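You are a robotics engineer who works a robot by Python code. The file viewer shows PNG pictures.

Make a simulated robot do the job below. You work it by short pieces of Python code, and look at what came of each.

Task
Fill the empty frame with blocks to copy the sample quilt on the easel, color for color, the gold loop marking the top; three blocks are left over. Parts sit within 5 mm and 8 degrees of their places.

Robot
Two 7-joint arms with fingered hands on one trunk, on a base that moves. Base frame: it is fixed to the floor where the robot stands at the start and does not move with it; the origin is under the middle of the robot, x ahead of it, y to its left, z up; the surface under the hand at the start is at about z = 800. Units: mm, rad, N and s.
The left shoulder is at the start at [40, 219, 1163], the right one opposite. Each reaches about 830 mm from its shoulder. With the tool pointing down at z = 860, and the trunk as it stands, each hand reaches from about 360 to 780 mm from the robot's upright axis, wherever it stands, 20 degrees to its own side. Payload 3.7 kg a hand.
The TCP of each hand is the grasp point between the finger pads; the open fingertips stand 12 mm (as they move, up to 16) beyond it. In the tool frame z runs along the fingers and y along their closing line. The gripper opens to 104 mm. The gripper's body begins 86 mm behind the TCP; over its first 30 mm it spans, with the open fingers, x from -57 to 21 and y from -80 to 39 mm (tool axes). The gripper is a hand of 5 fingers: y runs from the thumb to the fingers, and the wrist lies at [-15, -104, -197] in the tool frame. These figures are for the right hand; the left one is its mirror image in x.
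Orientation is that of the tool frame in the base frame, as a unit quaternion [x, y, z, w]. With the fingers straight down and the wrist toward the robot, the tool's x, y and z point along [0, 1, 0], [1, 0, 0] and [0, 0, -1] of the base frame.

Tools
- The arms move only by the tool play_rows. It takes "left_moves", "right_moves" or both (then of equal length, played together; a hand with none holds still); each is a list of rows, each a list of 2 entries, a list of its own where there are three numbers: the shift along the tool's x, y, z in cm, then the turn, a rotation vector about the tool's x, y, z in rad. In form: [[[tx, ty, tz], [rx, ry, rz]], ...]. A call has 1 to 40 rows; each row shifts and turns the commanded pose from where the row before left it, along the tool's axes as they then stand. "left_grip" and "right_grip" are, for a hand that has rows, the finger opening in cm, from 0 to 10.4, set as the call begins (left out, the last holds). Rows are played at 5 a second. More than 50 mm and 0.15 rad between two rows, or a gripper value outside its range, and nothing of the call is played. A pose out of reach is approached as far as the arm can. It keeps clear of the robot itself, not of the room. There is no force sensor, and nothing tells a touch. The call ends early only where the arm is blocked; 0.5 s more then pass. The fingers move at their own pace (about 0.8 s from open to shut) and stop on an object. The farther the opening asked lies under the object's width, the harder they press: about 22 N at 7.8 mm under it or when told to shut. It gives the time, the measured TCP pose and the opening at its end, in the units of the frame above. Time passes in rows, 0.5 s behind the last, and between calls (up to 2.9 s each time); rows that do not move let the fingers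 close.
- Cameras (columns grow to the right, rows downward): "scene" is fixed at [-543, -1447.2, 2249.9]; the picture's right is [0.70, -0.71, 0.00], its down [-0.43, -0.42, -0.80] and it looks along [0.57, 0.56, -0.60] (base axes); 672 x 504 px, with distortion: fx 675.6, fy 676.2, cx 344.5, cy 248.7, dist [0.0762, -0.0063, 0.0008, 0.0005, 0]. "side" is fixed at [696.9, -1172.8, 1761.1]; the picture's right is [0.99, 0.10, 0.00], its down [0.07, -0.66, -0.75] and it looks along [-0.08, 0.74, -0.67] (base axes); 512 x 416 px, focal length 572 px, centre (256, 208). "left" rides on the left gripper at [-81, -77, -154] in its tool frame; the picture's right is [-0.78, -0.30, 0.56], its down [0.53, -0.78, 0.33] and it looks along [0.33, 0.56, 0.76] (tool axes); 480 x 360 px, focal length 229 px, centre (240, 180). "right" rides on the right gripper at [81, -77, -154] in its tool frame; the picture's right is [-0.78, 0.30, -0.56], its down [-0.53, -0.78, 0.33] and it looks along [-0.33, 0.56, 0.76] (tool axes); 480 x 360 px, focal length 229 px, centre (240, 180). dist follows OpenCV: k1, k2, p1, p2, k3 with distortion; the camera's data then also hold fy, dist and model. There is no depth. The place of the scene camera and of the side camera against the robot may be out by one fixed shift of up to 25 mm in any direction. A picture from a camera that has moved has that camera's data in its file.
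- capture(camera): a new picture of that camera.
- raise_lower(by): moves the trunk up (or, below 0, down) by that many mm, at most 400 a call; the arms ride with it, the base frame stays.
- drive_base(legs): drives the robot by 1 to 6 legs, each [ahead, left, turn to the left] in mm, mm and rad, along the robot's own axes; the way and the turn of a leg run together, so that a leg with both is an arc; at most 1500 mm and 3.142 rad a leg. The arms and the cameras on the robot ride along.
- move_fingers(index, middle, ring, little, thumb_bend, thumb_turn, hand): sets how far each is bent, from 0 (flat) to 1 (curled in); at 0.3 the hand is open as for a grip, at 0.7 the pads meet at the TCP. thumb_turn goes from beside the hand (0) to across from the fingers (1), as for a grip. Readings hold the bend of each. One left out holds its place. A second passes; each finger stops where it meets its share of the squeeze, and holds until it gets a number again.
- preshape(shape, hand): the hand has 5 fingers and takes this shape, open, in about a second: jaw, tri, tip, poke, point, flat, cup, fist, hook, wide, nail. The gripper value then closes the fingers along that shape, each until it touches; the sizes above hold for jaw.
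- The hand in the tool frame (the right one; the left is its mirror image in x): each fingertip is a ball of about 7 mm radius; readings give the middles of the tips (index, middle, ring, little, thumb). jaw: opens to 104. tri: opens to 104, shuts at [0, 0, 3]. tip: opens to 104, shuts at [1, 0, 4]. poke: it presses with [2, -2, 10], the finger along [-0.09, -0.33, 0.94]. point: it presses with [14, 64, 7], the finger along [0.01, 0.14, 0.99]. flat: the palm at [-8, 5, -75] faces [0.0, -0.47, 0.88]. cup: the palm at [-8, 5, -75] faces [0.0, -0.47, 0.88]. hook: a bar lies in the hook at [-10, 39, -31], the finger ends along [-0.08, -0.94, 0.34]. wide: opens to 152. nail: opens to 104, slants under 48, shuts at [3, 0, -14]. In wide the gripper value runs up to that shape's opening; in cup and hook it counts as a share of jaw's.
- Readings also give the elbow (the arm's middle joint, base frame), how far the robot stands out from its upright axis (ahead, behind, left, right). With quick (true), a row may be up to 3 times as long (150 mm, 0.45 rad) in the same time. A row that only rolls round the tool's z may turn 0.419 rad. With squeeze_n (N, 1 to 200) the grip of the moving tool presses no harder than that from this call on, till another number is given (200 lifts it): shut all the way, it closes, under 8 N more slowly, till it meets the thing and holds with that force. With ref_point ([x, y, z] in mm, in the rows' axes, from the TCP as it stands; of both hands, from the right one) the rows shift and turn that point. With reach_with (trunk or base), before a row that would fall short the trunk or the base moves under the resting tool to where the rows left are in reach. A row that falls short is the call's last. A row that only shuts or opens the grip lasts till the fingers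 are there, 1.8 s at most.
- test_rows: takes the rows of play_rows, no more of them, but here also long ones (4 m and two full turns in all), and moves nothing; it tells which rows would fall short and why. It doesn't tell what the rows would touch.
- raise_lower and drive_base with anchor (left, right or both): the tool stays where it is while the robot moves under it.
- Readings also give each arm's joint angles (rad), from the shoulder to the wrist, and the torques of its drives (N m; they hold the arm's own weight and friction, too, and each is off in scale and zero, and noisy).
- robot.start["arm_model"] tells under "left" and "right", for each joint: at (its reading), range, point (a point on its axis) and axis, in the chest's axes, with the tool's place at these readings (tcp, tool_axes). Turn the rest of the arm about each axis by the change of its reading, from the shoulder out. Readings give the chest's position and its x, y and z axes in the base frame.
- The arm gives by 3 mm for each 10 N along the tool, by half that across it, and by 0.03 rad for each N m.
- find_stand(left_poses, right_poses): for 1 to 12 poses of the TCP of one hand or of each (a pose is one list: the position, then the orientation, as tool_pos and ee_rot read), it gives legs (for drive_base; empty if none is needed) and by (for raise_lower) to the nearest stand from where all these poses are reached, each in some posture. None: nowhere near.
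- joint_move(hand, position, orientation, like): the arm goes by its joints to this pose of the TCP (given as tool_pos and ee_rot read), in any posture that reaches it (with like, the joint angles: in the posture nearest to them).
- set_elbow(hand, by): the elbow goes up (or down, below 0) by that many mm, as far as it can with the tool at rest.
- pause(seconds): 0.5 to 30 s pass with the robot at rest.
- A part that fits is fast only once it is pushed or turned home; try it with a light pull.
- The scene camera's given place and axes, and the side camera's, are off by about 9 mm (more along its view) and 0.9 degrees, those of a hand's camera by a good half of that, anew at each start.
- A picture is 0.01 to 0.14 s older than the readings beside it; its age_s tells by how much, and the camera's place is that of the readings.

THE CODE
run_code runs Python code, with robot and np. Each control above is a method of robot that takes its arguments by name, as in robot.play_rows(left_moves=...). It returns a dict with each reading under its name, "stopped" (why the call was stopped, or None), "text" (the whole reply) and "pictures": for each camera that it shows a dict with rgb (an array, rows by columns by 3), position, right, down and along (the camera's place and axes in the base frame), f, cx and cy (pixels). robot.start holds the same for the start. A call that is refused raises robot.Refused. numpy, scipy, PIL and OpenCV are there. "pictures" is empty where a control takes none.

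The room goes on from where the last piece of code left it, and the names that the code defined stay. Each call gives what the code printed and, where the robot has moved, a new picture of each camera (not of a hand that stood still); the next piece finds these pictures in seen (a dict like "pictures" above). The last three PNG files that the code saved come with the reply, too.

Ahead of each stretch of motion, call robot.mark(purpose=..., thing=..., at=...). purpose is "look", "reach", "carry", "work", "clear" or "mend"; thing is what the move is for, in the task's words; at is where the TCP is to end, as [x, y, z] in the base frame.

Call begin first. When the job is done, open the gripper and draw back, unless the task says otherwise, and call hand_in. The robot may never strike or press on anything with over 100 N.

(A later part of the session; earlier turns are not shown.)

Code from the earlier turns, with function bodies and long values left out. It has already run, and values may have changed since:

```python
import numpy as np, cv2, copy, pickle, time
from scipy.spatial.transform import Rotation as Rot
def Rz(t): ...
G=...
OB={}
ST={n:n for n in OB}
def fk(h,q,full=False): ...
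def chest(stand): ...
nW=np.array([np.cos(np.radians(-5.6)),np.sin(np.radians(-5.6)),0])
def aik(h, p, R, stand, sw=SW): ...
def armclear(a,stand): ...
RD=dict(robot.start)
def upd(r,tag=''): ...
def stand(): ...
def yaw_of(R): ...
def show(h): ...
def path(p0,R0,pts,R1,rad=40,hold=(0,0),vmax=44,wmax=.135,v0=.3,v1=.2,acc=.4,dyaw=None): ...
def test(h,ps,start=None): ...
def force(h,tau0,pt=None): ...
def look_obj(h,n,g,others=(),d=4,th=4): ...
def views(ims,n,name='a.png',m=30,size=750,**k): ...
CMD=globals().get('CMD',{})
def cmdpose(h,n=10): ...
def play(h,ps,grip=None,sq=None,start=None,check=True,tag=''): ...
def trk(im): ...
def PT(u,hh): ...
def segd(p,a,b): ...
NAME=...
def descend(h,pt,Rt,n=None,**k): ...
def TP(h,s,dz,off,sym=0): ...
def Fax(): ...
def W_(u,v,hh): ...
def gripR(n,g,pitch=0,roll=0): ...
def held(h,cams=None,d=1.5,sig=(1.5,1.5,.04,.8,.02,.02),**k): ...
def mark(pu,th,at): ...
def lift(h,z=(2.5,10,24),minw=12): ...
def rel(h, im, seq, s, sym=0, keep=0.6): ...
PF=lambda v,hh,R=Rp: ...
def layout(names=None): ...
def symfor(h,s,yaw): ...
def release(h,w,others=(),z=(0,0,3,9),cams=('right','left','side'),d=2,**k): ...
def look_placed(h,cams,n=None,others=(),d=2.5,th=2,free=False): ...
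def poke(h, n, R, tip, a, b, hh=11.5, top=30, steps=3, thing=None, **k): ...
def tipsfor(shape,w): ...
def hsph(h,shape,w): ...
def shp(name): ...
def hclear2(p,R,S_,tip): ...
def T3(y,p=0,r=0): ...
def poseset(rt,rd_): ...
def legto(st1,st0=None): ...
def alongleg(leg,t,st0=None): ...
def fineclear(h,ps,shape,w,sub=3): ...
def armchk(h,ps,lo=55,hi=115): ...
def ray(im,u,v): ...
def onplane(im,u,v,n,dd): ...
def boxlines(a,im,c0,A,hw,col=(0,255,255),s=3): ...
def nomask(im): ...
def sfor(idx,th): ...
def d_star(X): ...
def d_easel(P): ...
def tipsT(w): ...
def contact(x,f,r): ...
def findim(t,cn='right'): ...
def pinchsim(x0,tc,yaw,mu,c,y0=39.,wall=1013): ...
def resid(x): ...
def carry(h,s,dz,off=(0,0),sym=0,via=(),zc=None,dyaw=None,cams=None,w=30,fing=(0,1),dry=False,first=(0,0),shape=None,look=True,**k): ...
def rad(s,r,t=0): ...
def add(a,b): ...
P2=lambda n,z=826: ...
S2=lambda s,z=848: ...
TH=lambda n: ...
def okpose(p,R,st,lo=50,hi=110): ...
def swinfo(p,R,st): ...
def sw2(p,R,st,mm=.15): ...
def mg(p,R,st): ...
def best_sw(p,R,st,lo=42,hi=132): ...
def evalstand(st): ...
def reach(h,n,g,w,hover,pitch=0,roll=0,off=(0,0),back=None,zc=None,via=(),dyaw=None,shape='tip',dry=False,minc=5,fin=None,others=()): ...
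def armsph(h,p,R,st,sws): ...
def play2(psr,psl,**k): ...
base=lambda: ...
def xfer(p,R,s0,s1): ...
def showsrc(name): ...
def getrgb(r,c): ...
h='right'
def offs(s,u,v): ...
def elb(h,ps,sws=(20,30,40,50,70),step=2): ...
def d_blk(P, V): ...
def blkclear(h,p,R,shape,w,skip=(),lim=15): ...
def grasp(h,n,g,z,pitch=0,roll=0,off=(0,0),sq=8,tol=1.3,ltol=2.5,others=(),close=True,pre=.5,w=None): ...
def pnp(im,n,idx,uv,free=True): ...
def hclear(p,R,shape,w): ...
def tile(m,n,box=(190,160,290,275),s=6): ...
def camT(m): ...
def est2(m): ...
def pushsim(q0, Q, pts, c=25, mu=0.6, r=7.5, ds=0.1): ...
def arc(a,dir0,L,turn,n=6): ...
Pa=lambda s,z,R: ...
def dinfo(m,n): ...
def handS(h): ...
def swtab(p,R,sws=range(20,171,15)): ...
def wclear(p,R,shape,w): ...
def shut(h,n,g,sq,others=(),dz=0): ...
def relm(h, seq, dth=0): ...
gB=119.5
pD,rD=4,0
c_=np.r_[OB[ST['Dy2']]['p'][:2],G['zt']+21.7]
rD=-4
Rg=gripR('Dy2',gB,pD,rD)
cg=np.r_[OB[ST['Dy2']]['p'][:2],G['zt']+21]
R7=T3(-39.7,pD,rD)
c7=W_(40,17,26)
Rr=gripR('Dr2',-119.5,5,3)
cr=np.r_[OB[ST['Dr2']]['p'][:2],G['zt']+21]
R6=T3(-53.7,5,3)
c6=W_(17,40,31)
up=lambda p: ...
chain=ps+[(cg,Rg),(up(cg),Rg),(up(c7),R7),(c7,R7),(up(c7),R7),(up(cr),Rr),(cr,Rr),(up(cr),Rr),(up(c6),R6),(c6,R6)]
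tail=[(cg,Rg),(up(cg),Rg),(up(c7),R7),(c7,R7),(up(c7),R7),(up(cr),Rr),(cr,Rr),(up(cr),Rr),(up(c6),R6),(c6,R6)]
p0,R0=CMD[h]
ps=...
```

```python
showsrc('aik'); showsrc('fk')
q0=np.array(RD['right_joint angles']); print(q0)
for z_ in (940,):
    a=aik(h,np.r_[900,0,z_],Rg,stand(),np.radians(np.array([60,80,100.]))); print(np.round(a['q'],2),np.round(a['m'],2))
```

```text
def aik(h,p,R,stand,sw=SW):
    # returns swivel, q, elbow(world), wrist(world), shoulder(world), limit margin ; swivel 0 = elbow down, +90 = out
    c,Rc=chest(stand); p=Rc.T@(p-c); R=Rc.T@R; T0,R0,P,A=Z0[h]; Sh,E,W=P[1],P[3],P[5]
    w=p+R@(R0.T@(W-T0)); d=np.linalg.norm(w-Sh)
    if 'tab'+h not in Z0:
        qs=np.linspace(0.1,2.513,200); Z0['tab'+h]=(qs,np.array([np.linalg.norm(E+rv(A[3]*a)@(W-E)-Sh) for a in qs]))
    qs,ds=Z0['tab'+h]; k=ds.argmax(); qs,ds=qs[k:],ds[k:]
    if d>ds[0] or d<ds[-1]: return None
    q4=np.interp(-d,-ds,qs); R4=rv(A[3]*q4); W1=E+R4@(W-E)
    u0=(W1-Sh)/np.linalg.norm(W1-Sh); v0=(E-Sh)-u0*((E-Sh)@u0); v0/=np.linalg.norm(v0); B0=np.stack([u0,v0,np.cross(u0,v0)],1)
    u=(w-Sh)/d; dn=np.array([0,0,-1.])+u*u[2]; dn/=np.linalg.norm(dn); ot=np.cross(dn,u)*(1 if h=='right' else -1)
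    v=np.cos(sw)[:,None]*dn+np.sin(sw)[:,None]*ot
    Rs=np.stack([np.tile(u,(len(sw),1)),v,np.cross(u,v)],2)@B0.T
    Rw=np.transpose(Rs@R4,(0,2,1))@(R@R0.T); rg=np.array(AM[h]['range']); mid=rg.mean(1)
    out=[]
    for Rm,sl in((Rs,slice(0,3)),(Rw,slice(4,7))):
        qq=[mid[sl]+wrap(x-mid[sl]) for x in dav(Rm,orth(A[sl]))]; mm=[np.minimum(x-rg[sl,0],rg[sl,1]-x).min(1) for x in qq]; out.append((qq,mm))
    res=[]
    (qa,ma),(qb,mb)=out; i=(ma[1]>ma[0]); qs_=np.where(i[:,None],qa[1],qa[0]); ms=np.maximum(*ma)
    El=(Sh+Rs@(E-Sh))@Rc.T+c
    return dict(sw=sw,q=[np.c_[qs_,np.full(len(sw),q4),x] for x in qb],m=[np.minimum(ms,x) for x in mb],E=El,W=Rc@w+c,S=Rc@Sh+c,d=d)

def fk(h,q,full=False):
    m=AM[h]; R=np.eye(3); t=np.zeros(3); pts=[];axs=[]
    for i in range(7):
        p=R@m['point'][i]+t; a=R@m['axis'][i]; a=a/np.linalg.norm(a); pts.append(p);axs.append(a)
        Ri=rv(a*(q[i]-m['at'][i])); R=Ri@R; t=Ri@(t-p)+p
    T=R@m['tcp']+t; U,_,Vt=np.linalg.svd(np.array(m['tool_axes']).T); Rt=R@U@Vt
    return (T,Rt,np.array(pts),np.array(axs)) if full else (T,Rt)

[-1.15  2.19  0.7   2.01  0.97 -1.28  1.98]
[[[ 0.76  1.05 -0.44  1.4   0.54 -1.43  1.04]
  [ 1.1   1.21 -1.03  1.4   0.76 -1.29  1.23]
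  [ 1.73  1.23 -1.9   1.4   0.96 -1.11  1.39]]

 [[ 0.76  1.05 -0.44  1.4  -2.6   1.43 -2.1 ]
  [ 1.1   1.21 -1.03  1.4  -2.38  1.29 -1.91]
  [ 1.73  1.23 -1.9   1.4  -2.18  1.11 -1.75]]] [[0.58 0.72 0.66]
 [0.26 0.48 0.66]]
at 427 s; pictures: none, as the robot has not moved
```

```python
def jpath(h,qa,qb,shape='tip',w=46,n=21):
    c,Rc=chest(stand()); S_=hsph(h,shape,w); out=[]
    for t in np.linspace(0,1,n):
        T,Rt,P,A=fk(h,qa+(qb-qa)*t,True); p=Rc@T+c; R=Rc@Rt; P=P@Rc.T+c; W=p+S_[0]@R.T
        cl=armclear(dict(S=P[1],E=P[3][None],W=P[5]),stand())[0]
        out.append(np.r_[p,(d_easel(W)-S_[1]).min(),(1015-W@nW-S_[1]).min(),(W[:,2]-S_[1]).min(),cl])
    return np.array(out)
def ikq(p,R,sw,branch=0):
    a=aik(h,p,R,stand(),np.radians(np.array([float(sw)]))); return a['q'][branch][0]
qa=ikq(np.r_[720,110,935],CMD[h][1],128); 
if qa[1]<1.57: qa=qa+[-np.pi,0,np.pi,0,0,0,0]; qa[1]=np.pi-qa[1]
print(qa)
for pe in ([900,0,935],[932,-14,905]):
  for sw in (30,45,60,80,100):
    qb=ikq(np.array(pe,float),Rg,sw); J=jpath(h,qa,qb); d=J[:,:3]-J[0,:3]; e=(J[-1,:3]-J[0,:3]); e/=np.linalg.norm(e)
    print(pe,sw,qb.round(2),'dev',np.linalg.norm(d-np.outer(d@e,e),axis=1).max().round(),'min easel,wall,z,arm',J[:,3:].min(0).round(),'mid',J[10,:3].round())
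```

```text
[-0.8   2.28  0.44  1.97  1.2  -1.14  1.84]
[900, 0, 935] 30 [ 0.65  0.73  0.05  1.39  0.17 -1.54  0.72] dev 155.0 min easel,wall,z,arm [101.  71. 922.  87.] mid [ 874. -121. 1036.]
[900, 0, 935] 45 [ 0.66  0.89 -0.16  1.39  0.35 -1.5   0.88] dev 144.0 min easel,wall,z,arm [102.  72. 921. 116.] mid [ 865. -114. 1020.]
[900, 0, 935] 60 [ 0.74  1.04 -0.44  1.39  0.53 -1.42  1.04] dev 140.0 min easel,wall,z,arm [ 98.  72. 919. 127.] mid [ 856. -114. 1007.]
[900, 0, 935] 80 [ 1.08  1.21 -1.01  1.39  0.75 -1.28  1.23] dev 151.0 min easel,wall,z,arm [ 74.  72. 909. 125.] mid [ 841. -132.  985.]
[900, 0, 935] 100 [ 1.71  1.23 -1.89  1.39  0.95 -1.11  1.4 ] dev 179.0 min easel,wall,z,arm [ 36.  72. 863. 108.] mid [ 813. -156.  935.]
[932, -14, 905] 30 [ 0.69  0.73  0.03  1.19  0.17 -1.38  0.68] dev 191.0 min easel,wall,z,arm [ 88.  39. 892.  95.] mid [ 896. -144. 1042.]
[932, -14, 905] 45 [ 0.71  0.87 -0.21  1.19  0.35 -1.34  0.84] dev 175.0 min easel,wall,z,arm [ 91.  39. 892.  99.] mid [ 887. -137. 1022.]
[932, -14, 905] 60 [ 0.79  1.   -0.5   1.19  0.52 -1.27  0.98] dev 167.0 min easel,wall,z,arm [ 85.  39. 890. 101.] mid [ 877. -137. 1003.]
[932, -14, 905] 80 [ 1.06  1.14 -1.03  1.19  0.75 -1.15  1.15] dev 170.0 min easel,wall,z,arm [ 60.  39. 880.  98.] mid [ 860. -152.  975.]
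[932, -14, 905] 100 [ 1.53  1.17 -1.75  1.19  0.96 -1.    1.3 ] dev 186.0 min easel,wall,z,arm [ 23.  39. 840.  82.] mid [ 833. -171.  926.]
at 427 s; pictures: none, as the robot has not moved
```

```python
p0,R0=CMD[h]; mark('reach',NAME['Dy'],cg)
play(h,[(p0+[0,0,8],R0),(p0+[2,-1,28],R0),(p0+[4,-2,42],R0)],grip=46); show(h)
pe=np.r_[cg[:2]+(Rz(yaw_of(Rg))@[2,1.3,0])[:2],885]; qb=ikq(pe,Rg,52); J=jpath(h,np.array(RD['right_joint angles']),qb); print(qb.round(2),J[:,3:].min(0).round()); print(J[::2].round())
assert J[:,3].min()>60 and J[:,4].min()>30 and J[:,5].min()>862 and J[:,6].min()>40
r=upd(robot.joint_move(hand='right',position=pe.tolist(),orientation=Rot.from_matrix(Rg).as_quat().tolist(),like=qb.tolist())); show(h); cmdpose(h)
im=look_obj(h,'Dy2',gB,('Dr2',),d=2,th=3); trk(im); views([im],'Dy2','v1.png',m=70,size=800)
```

```text
right t 428.2 tcp [698.2 120.8 905.7] yaw -7.2 z-axis [-0.05, -0.092, -0.995] w 44.4 q [-0.95  2.21  0.6   2.04  1.09 -1.26  1.93] elbow [574.8, -112.1, 1260.6] sw 122 chest [124.5, 120.2, 1159.7]
[ 0.72  0.91 -0.33  1.15  0.41 -1.26  0.91] [ 76.  37. 871.  93.]
[[ 697.  116.  910.  329.  281.  898.  137.]
 [ 765.   68.  955.  273.  213.  942.  149.]
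 [ 814.    9.  991.  216.  162.  975.  159.]
 [ 847.  -51. 1010.  165.  126.  993.  166.]
 [ 867. -104. 1011.  124.  102.  994.  170.]
 [ 879. -142.  995.   94.   86.  978.  143.]
 [ 888. -159.  968.   78.   75.  951.  113.]
 [ 897. -154.  935.   77.   65.  920.   95.]
 [ 909. -125.  906.   97.   55.  892.   97.]
 [ 921.  -77.  887.  141.   44.  874.  121.]
 [ 935.  -13.  885.  205.   37.  872.  126.]]
right t 431.9 tcp [934.5 -13.6 883.9] yaw -19.4 z-axis [0.085, 0.043, -0.995] w 44.2 q [ 0.71  0.93 -0.32  1.18  0.43 -1.28  0.92] elbow [552.8, -135.7, 1023.5] sw 52 chest [125.2, 119.3, 1158.5]
cmd right [934.57 -13.3  884.86] [-18.97   3.95  -3.95] res 0.25 10
[('right', [0.23, 139.0], [-0.0, 0.0, -0.3, -0.0, 0.1, -0.0])]
Dy2 xy 930.39 -12.77 th -138.49 z 0.00 tilt -0.00 -0.00  sd [1.21, 1.21, 0.77, 0.0, 0.0, 0.0]
Dr2 xy 954.35 135.26 th 141.13 z -0.00 tilt 0.00 -0.00  sd [1.26, 1.15, 0.61, 0.0, 0.0, 0.0]
est [934.5 -13.6 883.6] [-19.08   3.69  -3.84] tips (along pinch, left, up) [[34.5, -0.2, 72.4], [-1.5, -11.1, 119.9], [-26.4, 1.2, 69.7]]
  est [934.5 -13.6 883.6] [-19.08   3.69  -3.84] track err [-0.07 -0.3  -1.26] [-0.02  0.28 -0.09]
at 432 s; pictures: scene, right, side, v1.png
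```

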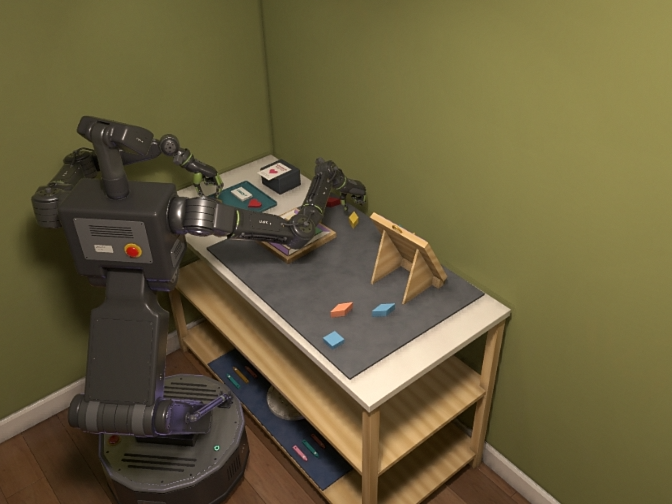

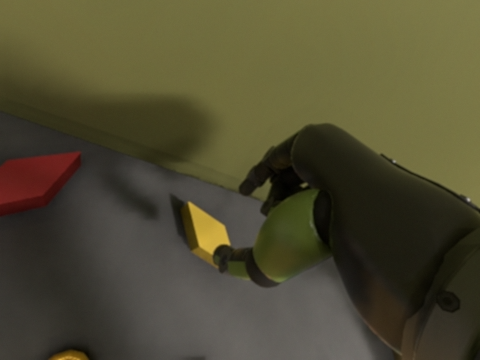

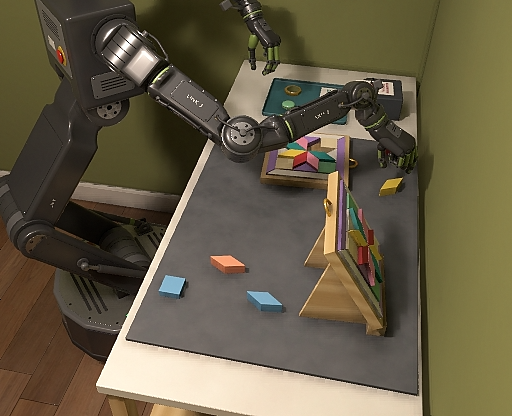

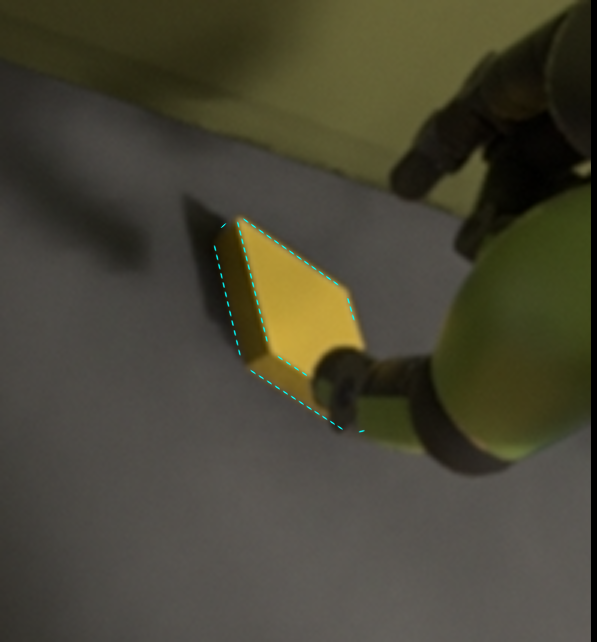

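```python
im=grasp(h,'Dy2',gB,21.7,pitch=pD,roll=rD,off=(1.5,1.3),sq=6,pre=.6,w=48,close=False); print(*dinfo(im,'Dy2')); views([im],'Dy2','v1.png',m=50,size=800)
```

```text
[('right', [0.23, 145.0], [-0.8, 0.1, -0.3, -0.1, -0.0, 0.4])]
Dy2 xy 930.24 -12.80 th -138.55 z 0.00 tilt -0.00 -0.00  sd [0.53, 0.62, 0.76, 0.0, 0.0, 0.0]
est [931.91 -10.38 832.55] [-19.16   3.75  -3.89] tips (along pinch, left, up) [[31.7, 2.5, 21.5], [-4.9, -8.9, 68.8], [-31.6, 1.6, 18.1]]
  est [931.91 -10.38 832.55] [-19.16   3.75  -3.89] track err [-0.36  1.47  0.73] [-0.02  0.27 -0.16]
  force [-0.92  0.44  0.4 ]
[('right', [0.21, 140.0], [-0.1, -0.7, -0.2, -0.0, -0.0, 0.0])]
Dy2 xy 930.58 -12.68 th -138.42 z 0.00 tilt -0.00 -0.00  sd [0.51, 0.63, 0.69, 0.0, 0.0, 0.0]
est [930.59 -13.78 831.74] [-19.     3.77  -3.9 ] tips (along pinch, left, up) [[31.2, -1.4, 20.7], [-5.3, -12.8, 68.0], [-32.0, -2.2, 17.2]]
  est [930.59 -13.78 831.74] [-19.     3.77  -3.9 ] track err [-1.82 -0.58  1.11] [-0.02  0.25 -0.  ]
w 46.2 pinch-normal 6.7 index,thumb (normal,left,up) [[31.4, 4.3, 19.1], [-31.3, -4.3, 15.6]]
at 434 s; pictures: scene, right, side, v1.png
```

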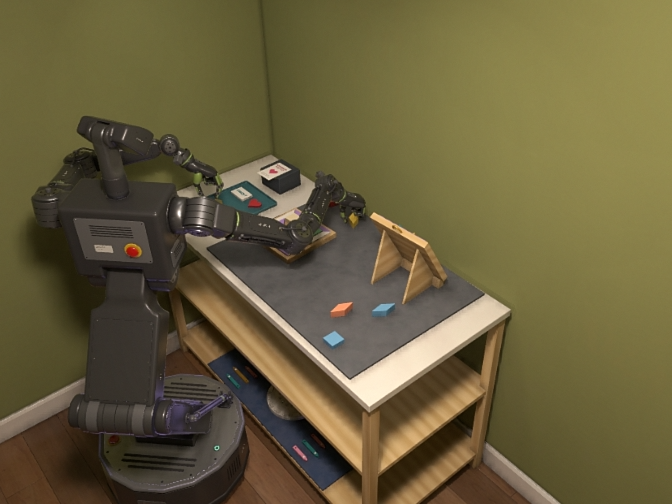

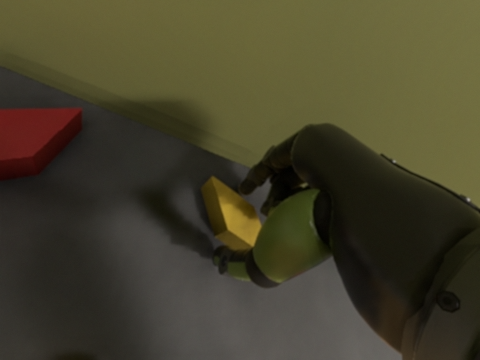

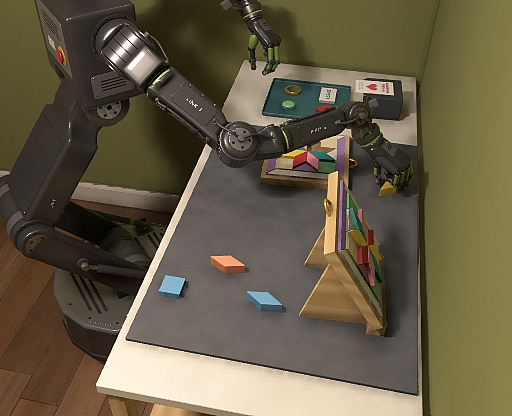

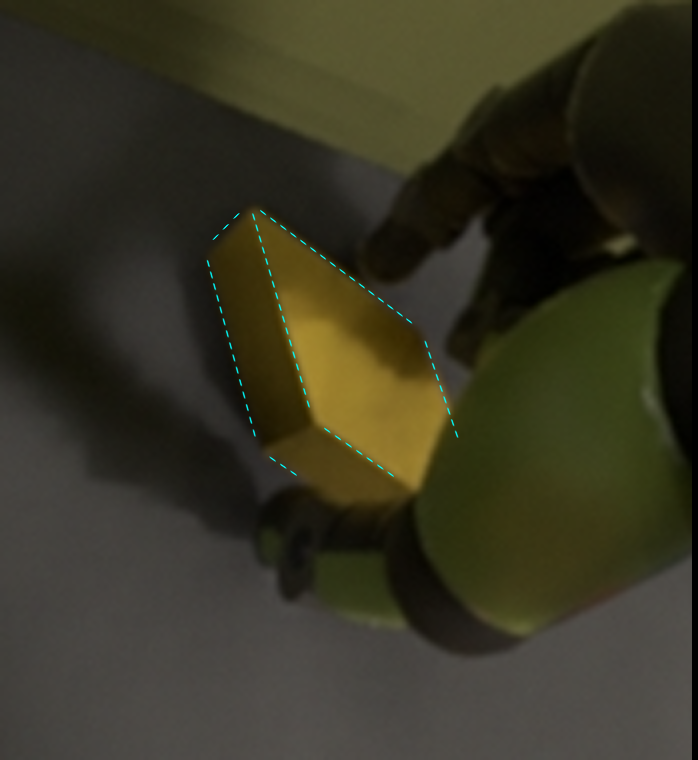

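```python
im=shut(h,'Dy2',gB,6); print(*dinfo(im,'Dy2'))
assert 23<RD['right_width']<34
lift(h,z=(2.5,10),minw=23); show(h); new=held(h,('right',),d=1.5,sig=(1.5,1.5,.05,1,.05,.05)); print(*dinfo(new[0],'Dy2'))
sy=symfor(h,'D7',-40)
ps=carry(h,'D7',28,off=offs('D7',38.3,17),sym=sy,zc=884,dry=True)
for p,R in ps[::2]: print(p.round(),swtab(p,R,range(5,126,15)))
```

```text
right t 435.0 tcp [930.7 -13.2 832. ] yaw -19.3 z-axis [0.086, 0.044, -0.995] w 27.1 q [ 0.63  0.89 -0.33  1.12  0.39 -1.17  0.96] elbow [546.2, -129.5, 1003.8] sw 54 chest [125.2, 119.3, 1158.5]
[[0.1, 18.6, 4.2], [-8.3, -3.0, -52.2], [-23.8, -7.4, -59.9], [-34.8, -7.9, -66.4], [0.1, -24.5, 3.0]]
[('right', [0.29, 130.0], [-0.1, -0.7, -0.0, -0.0, 0.0, 0.1])]
Dy2 xy 928.97 -11.70 th -136.84 z 0.00 tilt -0.00 -0.00  sd [0.59, 0.62, 0.86, 0.0, 0.0, 0.0]
est [930.59 -13.94 831.97] [-19.01   3.79  -3.87] tips (along pinch, left, up) [[21.0, -1.9, 19.7], [-4.6, -13.3, 73.8], [-22.0, -0.5, 18.0]]
  in hand [ 0.06 -3.75 22.46]
w 27.1 pinch-normal 5.1 index,thumb (normal,left,up) [[21.4, 2.5, 18.0], [-21.5, -1.4, 16.4]]
width 27.1 [[0.1, 18.6, 4.2], [-7.9, -1.7, -59.5]] [0.1, -24.5, 3.0]
right t 435.9 tcp [932.8 -13.1 841.2] yaw -19.4 z-axis [0.086, 0.044, -0.995] w 27.1 q [ 0.64  0.9  -0.32  1.14  0.39 -1.19  0.95] elbow [546.2, -134.4, 1007.2] sw 54 chest [125.2, 119.3, 1158.5]
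[('right', [0.28, 130.0], [-0.4, -0.2, -0.2, -0.2, -0.1, 0.5])]
Dy2 xy 929.62 -11.70 th -136.57 z 818.61 tilt -0.13 -0.55  sd [0.85, 0.74, 1.44, 0.87, 1.14, 2.28]
  vs predicted [-1.   -0.59  0.31  0.01 -0.17 -0.59]
  est [932.44 -13.32 840.96] [-19.06   3.74  -3.89] track err [ 0.03 -0.12  0.33] [-0.02  0.28 -0.06]
  in hand [-0.91 -4.64 22.09]
  bottom [[192.7, -117.1, -6.1], [234.4, -99.7, -5.7], [251.5, -58.0, -5.7], [209.8, -75.4, -6.0]]
w 27.1 pinch-normal 4.8 index,thumb (normal,left,up) [[21.2, 2.6, 18.0], [-21.8, -1.1, 16.8]]
rows 10 clear (array([197.1,  43.5]), array([0., 0.])) 62 to [751.21  95.63 874.81] [-41.75   3.18  -3.84]
[(537, 90), (534, 96), (518, 96), (490, 81), (466, 71), (446, 63), (428, 56), (417, 52), (411, 48), (411, 46)]
every row is in reach
right fingertips at the last pose, as now bent (base frame): [[765.0, 83.0, 871.0], [738.0, 90.0, 932.0], [724.0, 80.0, 936.0], [716.0, 72.0, 941.0], [733.0, 111.0, 869.0]]
[932. -13. 846.] m [0.77, 0.76, 0.77, 0.81, 0.87, 0.95, 1.05, 0.64, 0.21] cl [55, 63, 80, 105, 136, 138, 138, 148, 147]
[918.  -5. 884.] m [0.62, 0.61, 0.62, 0.66, 0.73, 0.82, 0.93, 0.5, 0.07] cl [56, 65, 84, 112, 146, 141, 146, 154, 148]
[852.  35. 884.] m [0.4, 0.35, 0.34, 0.36, 0.43, 0.52, 0.64, 0.43, 0.03] cl [22, 33, 56, 91, 133, 149, 156, 153, 144]
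[786.  75. 884.] m [0.18, 0.1, 0.06, 0.07, 0.13, 0.23, 0.37, 0.43, 0.04] cl [3, 15, 40, 78, 125, 147, 150, 146, 136]
[752.  95. 879.] m [0.1, 0.0, -0.04, -0.04, 0.02, 0.13, 0.27, 0.44, 0.08] cl [-8, 5, 31, 70, 119, 143, 146, 142, 131]
at 436 s; pictures: scene, right, side, v1.png
```

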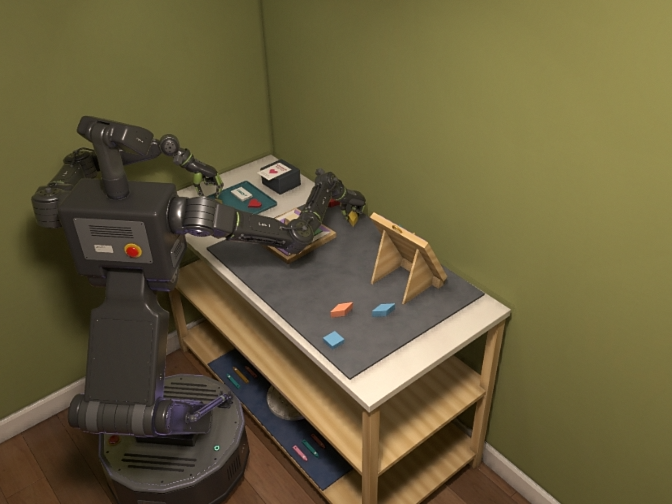

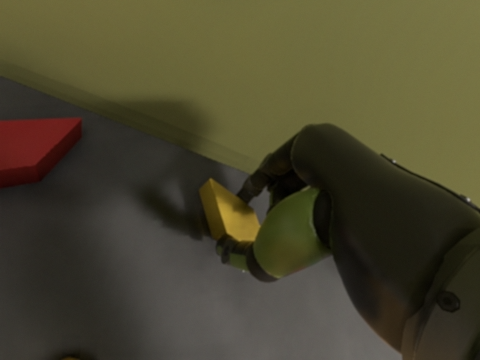

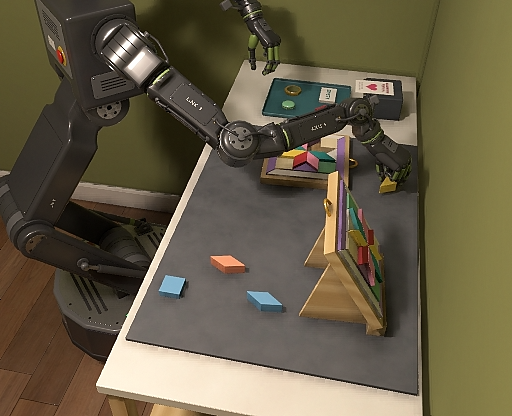

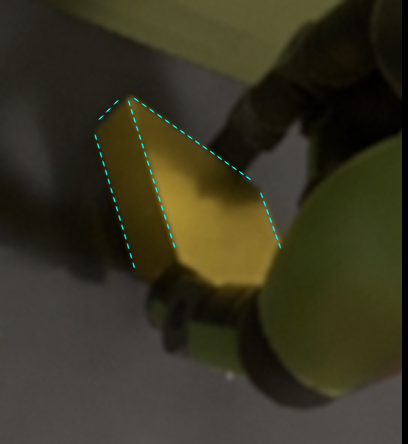

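```python
mark('carry',NAME['Dy'],TP(h,'D7',4,(0,0),sy)[0])
r=upd(robot.set_elbow(hand='right',by=80)); show(h); cmdpose(h)
new=carry(h,'D7',28,off=offs('D7',38.3,17.2),sym=sy,zc=884,sig=(1.5,1.5,.05,1,.05,.05)); print(*dinfo(new[0],'Dy2'))
```

```text
right t 437.4 tcp [933.  -13.2 841.4] yaw -19.4 z-axis [0.086, 0.044, -0.995] w 27.1 q [ 1.    1.12 -1.12  1.14  0.73 -1.02  1.25] elbow [565.7, -157.2, 1080.1] sw 86 chest [124.8, 119.3, 1158.2]
cmd right [932.8  -13.22 840.92] [-19.     4.12  -4.04] res 0.27 10
rows 10 clear (array([197.2,  43.2]), array([0., 0.])) 62 to [751.22  95.83 874.81] [-41.75   3.18  -3.84]
[(538, 90), (534, 96), (518, 96), (490, 81), (467, 71), (447, 62), (429, 56), (417, 52), (411, 48), (412, 46)]
right t 439.9 tcp [749.1  96.  875.7] yaw -42.1 z-axis [0.082, 0.017, -0.996] w 27.0 q [ 1.01  1.03 -1.14  1.82  0.64 -1.88  2.05] elbow [576.8, -134.6, 1070.9] sw 80 chest [124.9, 119.8, 1159.3]
[[0.1, 18.6, 4.2], [-7.9, -1.7, -59.5], [-25.1, -5.6, -64.9], [-36.6, -6.2, -71.2], [0.1, -24.5, 3.0]]
[('right', [0.42, 557.0], [0.0, -0.3, -1.5, 1.5, 0.1, 0.2]), ('left', [0.19, 541.0], [-0.2, 0.6, 0.1, -1.3, -0.8, -0.3]), ('side', [0.25, 311.0], [0.0, 0.0, 0.0, 0.0, 0.0, 0.0])]
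Dy2 xy 746.55 97.32 th -159.43 z 853.55 tilt 0.82 1.06  sd [0.48, 0.54, 0.9, 0.56, 1.02, 1.31]
  vs predicted [-0.34 -1.15 -0.16  1.67  0.56  0.82]
  est [749.14  95.66 874.2 ] [-41.82   2.82  -3.88] track err [-2.08 -0.17 -0.6 ] [ 0.27  0.24 -0.05]
  in hand [-1.88 -4.05 20.4 ]
  bottom [[-2.8, 0.1, 29.6], [42.4, -0.1, 28.7], [74.4, 31.7, 28.6], [29.3, 31.9, 29.4]]
w 27.0 pinch-normal 4.9 index,thumb (normal,left,up) [[21.5, 3.5, 18.9], [-21.4, -0.3, 16.9]]
at 440 s; pictures: scene, right, side, v1.png
```

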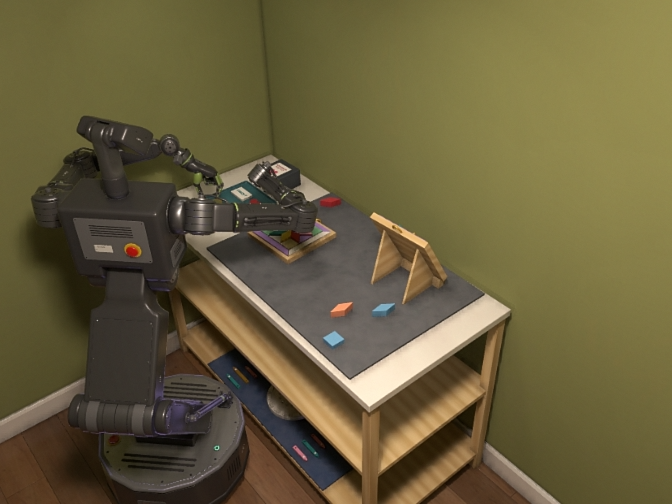

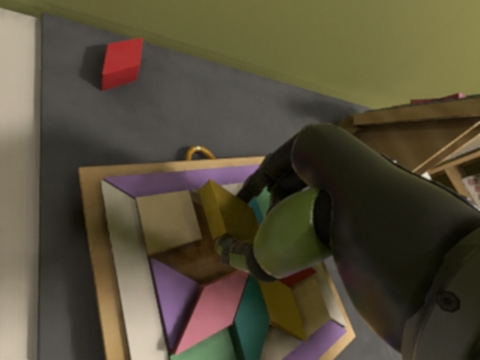

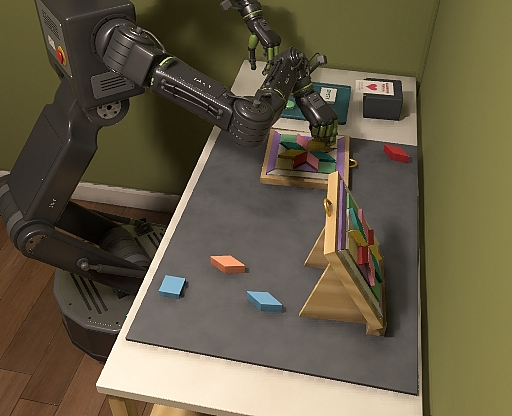

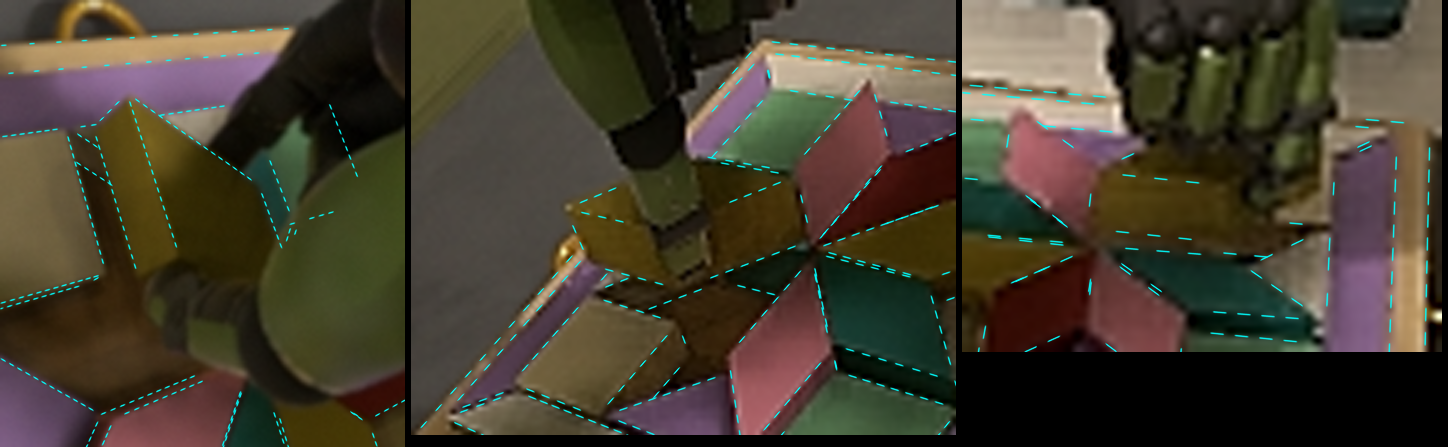

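```python
play(h,relm(h,[[2,.8,-1],[3.1,1.2,-3.3]],.2)); show(h)
new=held(h,d=1.2,sig=(1.5,1.5,.03,1,.02,.02),others=('Dt1',)); layout(['Dt1'])
for dz in (6,5,4):
    p,R=TP(h,'D7',dz,offs('D7',40.3,16.7),sy); print(dz,blkclear(h,p,R,handS(h),30,skip=('Dy2',),lim=6),blkclear(h,p,R,'tip',42,skip=('Dy2',),lim=6))
```

```text
right t 440.6 tcp [754.   98.4 873.1] yaw -42.0 z-axis [0.081, 0.014, -0.997] w 27.0 q [ 1.01  1.02 -1.14  1.8   0.64 -1.87  2.04] elbow [572.9, -129.2, 1068.9] sw 80 chest [124.9, 119.9, 1159.3]
[('right', [0.42, 567.0], [1.0, -1.3, 0.0, 1.6, 0.2, 1.8]), ('left', [0.19, 542.0], [-0.2, 0.6, 0.3, -0.9, -0.7, -0.3]), ('side', [0.27, 314.0], [0.0, 0.0, 0.0, 0.0, 0.0, 0.0])]
Dy2 xy 750.54 99.62 th -159.59 z 850.93 tilt 1.06 0.69  sd [0.52, 0.48, 0.79, 0.51, 0.79, 0.87]
  vs predicted [-1.83  0.82 -0.12 -1.49  0.25 -0.49]
Dt1 xy 752.53 65.16 th 156.00 z -0.00 tilt 0.00 0.00  sd [0.9, 0.54, 1.88, 0.0, 0.0, 0.0]
  est [755.03  97.15 873.11] [-41.87   2.74  -3.78] track err [0.67 0.2  1.6 ] [ 0.25  0.36 -0.29]
  in hand [-2.62 -6.04 21.79]
  bottom [[1.1, 2.6, 26.6], [46.3, 2.3, 26.1], [78.4, 34.0, 26.2], [33.2, 34.3, 26.8]]
Dt1 [[4.1, -0.2], [36.2, -32.1], [81.4, -31.9], [49.3, -0.1]]
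6 {'Tw1': 2.4, 'Dt1': 2.1, 'Sc2': 4.3} {'Tw1': 3.3, 'Dt1': 3.9}
5 {'Tw1': 1.4, 'Dt1': 1.9, 'Sc2': 3.6} {'Tw1': 2.3, 'Dt1': 3.7, 'Sc2': 5.6}
4 {'Tw1': 0.4, 'Dt1': 1.9, 'Sc2': 3.0} {'Tw1': 1.3, 'Dt1': 3.6, 'Sc2': 5.1}
at 441 s; pictures: scene, right, side, v1.png
```

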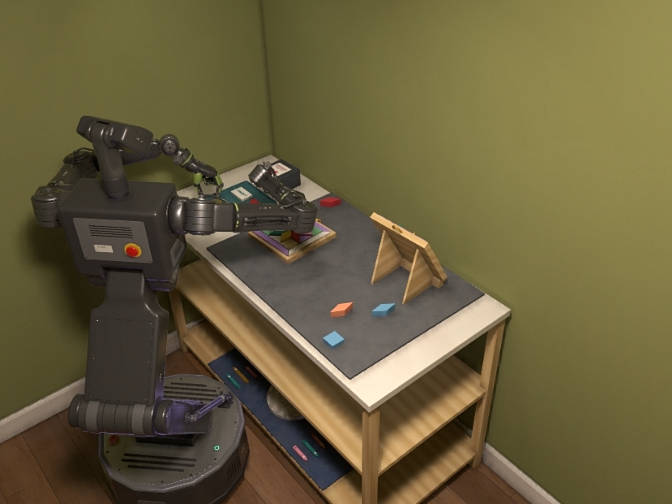

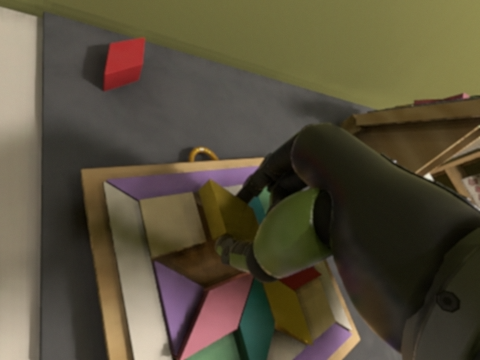

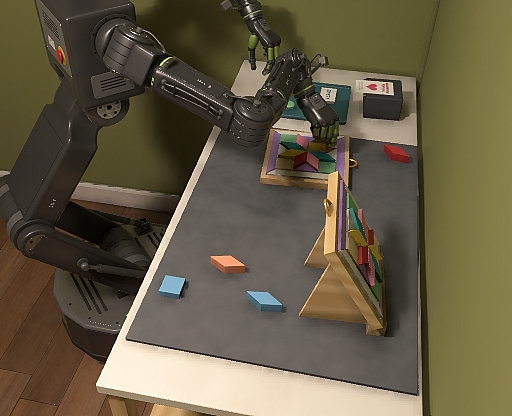

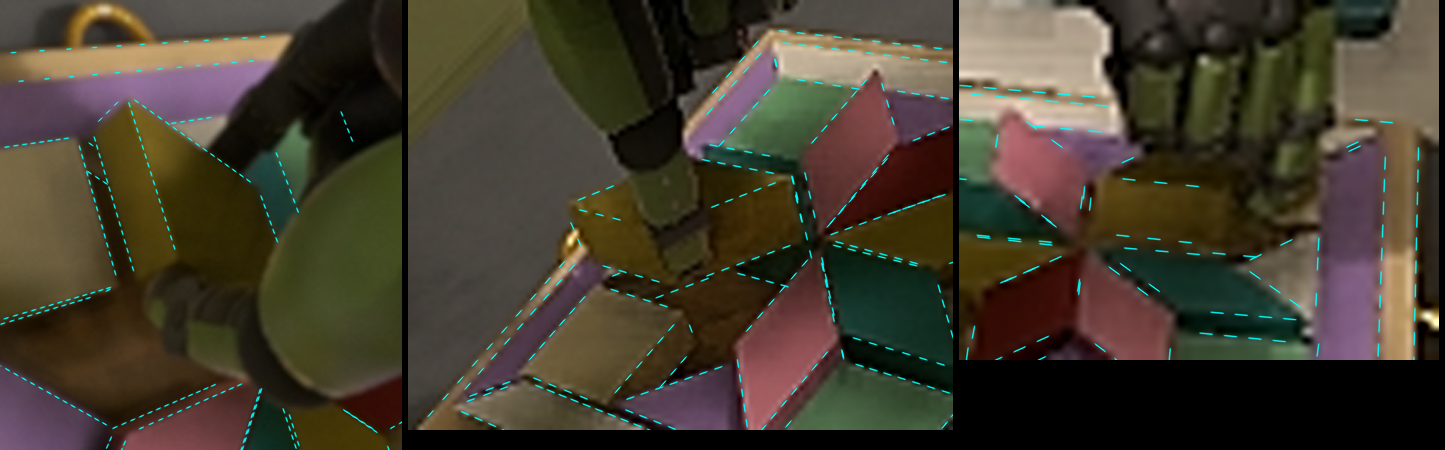

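```python
kk=[k for k in OB if k.startswith('Dt1_')]; OB[ST['Dt1']]['p']=OB[kk[-2]]['p'].copy(); layout(['Dt1'])
tau=np.array(RD[h+'_joint torques']); play(h,relm(h,[[-.2,-.8,-2],[-.3,-1.1,-6],[-.3,-1.1,-8]],.3)); show(h); print(force(h,tau)[0])
new=held(h,d=1.2,sig=(1.5,1.5,.03,1,.02,.02))
```

```text
Dt1 [[0.9, -1.1], [33.4, -32.4], [78.6, -31.6], [46.0, -0.3]]
right t 441.6 tcp [752.7  95.6 862.6] yaw -41.5 z-axis [0.084, 0.018, -0.996] w 27.0 q [ 0.99  1.02 -1.15  1.8   0.62 -1.84  2.05] elbow [574.6, -134.6, 1067.5] sw 80 chest [124.8, 119.8, 1159.3]
[ 0.24  0.02 -0.21]
[('right', [0.38, 559.0], [0.1, -0.3, -0.9, 1.3, 0.4, 1.1]), ('left', [0.19, 531.0], [-0.1, 0.5, 0.2, -1.0, -0.6, -0.2]), ('side', [0.25, 305.0], [0.0, 0.0, 0.0, 0.0, 0.0, 0.0])]
Dy2 xy 749.94 97.08 th -159.16 z 840.66 tilt 0.95 1.03  sd [0.53, 0.58, 0.86, 0.67, 0.81, 0.94]
  vs predicted [ 1.67 -0.67 -0.1   1.15 -0.14  0.29]
  est [752.78  95.31 861.68] [-41.34   2.69  -3.79] track err [-1.25 -0.57 -1.83] [ 0.28  0.39 -0.06]
  in hand [-1.93 -4.29 20.76]
  bottom [[0.7, -0.3, 16.6], [45.8, -0.2, 15.8], [77.8, 31.8, 15.7], [32.6, 31.7, 16.5]]
at 442 s; pictures: scene, right, side, v1.png
```

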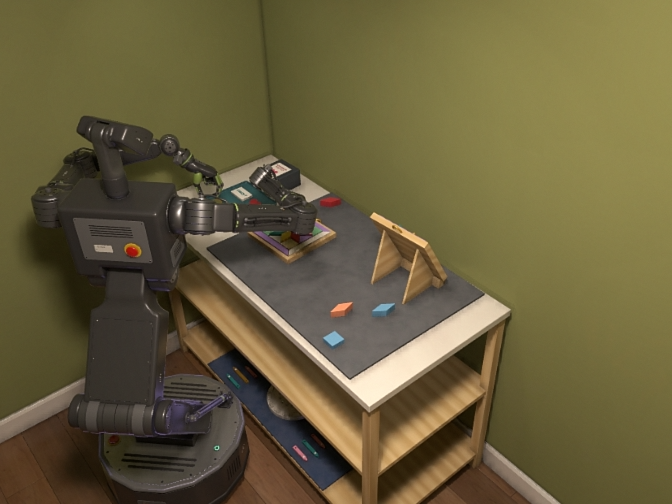

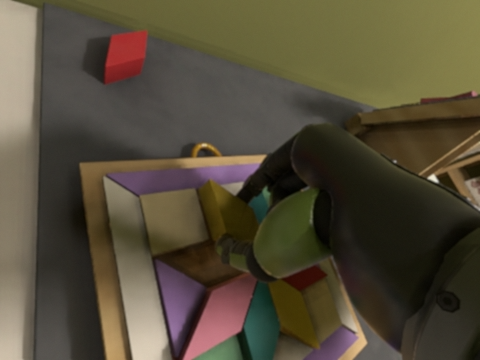

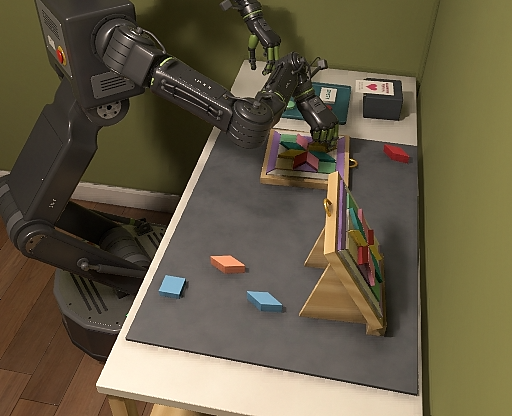

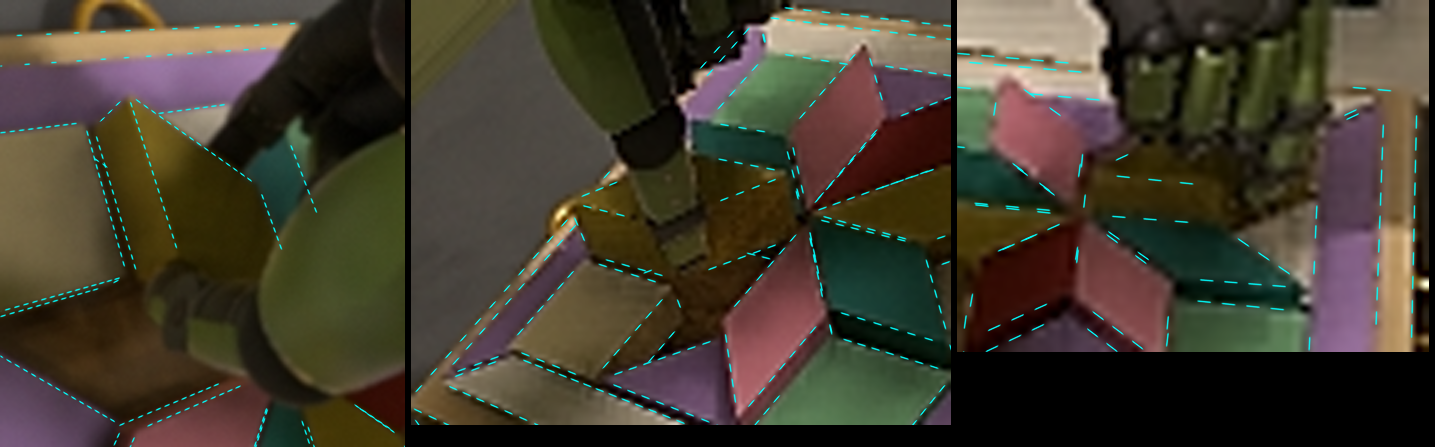

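```python
tau=np.array(RD[h+'_joint torques']); play(h,relm(h,[[-.3,.5,-.3],[-.3,.5,-4],[-.1,.5,-9],[.6,.6,-11.2],[.8,.6,-11.4]])); show(h); print(force(h,tau)[0])
new=held(h,d=1.2,sig=(1.5,1.5,.03,1,.02,.02))
```

```text
right t 442.9 tcp [754.7  96.3 852.9] yaw -41.5 z-axis [0.084, 0.018, -0.996] w 27.0 q [ 0.97  1.01 -1.15  1.78  0.61 -1.82  2.05] elbow [575.8, -132.5, 1061.8] sw 80 chest [124.8, 119.8, 1159.3]
[-0.55  0.39  0.34]
[('right', [0.43, 512.0], [0.5, -0.4, -0.4, 1.3, 0.3, -0.4]), ('left', [0.18, 513.0], [-0.1, 0.7, 0.3, -1.1, -0.6, -0.4]), ('side', [0.25, 298.0], [0.0, 0.0, 0.0, 0.0, 0.0, 0.0])]
Dy2 xy 751.35 98.65 th -158.81 z 830.80 tilt 0.49 0.71  sd [0.63, 0.65, 0.92, 0.66, 0.96, 0.93]
  vs predicted [-1.01  1.04  0.34 -0.71 -0.41 -0.29]
  est [755.2   95.86 852.55] [-41.33   2.75  -3.77] track err [ 0.35 -0.6   0.44] [ 0.23  0.36 -0.05]
  in hand [-1.87 -5.77 21.42]
  bottom [[2.1, 1.1, 6.7], [47.3, 1.5, 6.1], [79.0, 33.6, 6.0], [33.9, 33.3, 6.5]]
at 443 s; pictures: scene, right, side, v1.png
```

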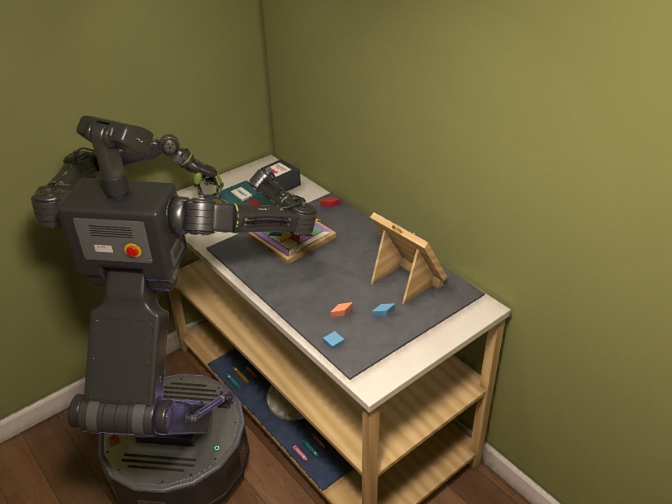

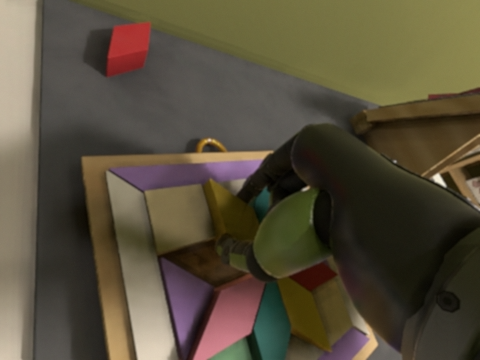

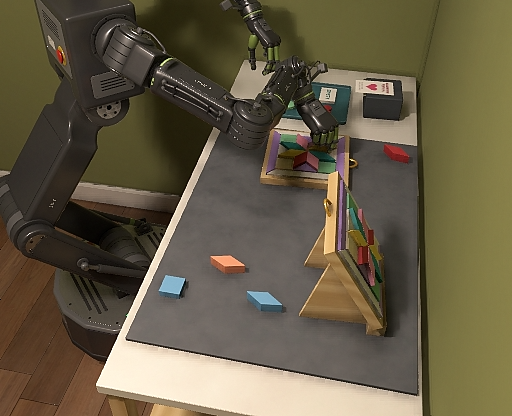

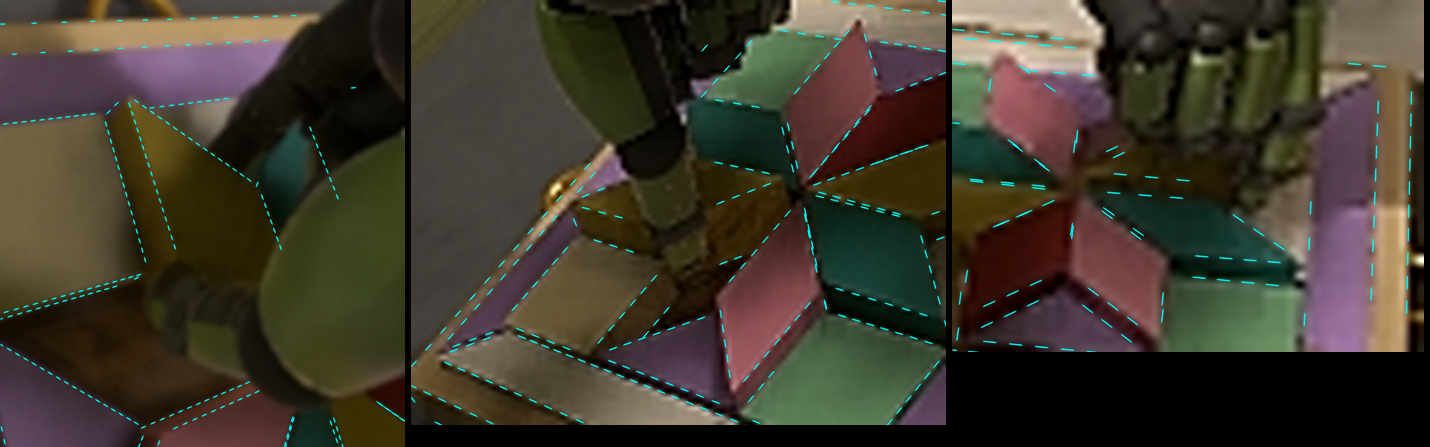

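```python
new=release(h,41,z=(0,0,4,13))
```

```text
right t 444.8 tcp [755.4  96.4 865.9] yaw -41.5 z-axis [0.084, 0.018, -0.996] w 41.0 q [ 0.99  1.02 -1.14  1.79  0.62 -1.85  2.04] elbow [572.3, -131.1, 1064.1] sw 80 chest [124.7, 119.8, 1159.3]
[('right', [0.38, 553.0], [0.5, 0.4, -1.5, 1.3, 0.6, 1.3]), ('left', [0.19, 537.0], [-0.2, 0.6, 0.2, -1.2, -0.9, -0.4]), ('side', [0.25, 305.0], [0.0, 0.0, 0.0, 0.0, 0.0, 0.0])]
Dy2 xy 751.84 98.16 th -157.32 z 0.00 tilt -0.00 0.00  sd [0.55, 0.27, 0.66, 0.0, 0.0, 0.0]
Dy2 [[3.1, -0.3], [48.2, 1.2], [79.1, 34.1], [33.9, 32.6]]
  est [755.92  96.84 864.4 ] [-41.33   2.75  -3.76] track err [ 1.07  0.38 -0.7 ] [ 0.22  0.37 -0.05]
at 445 s; pictures: scene, right, side, v1.png
```

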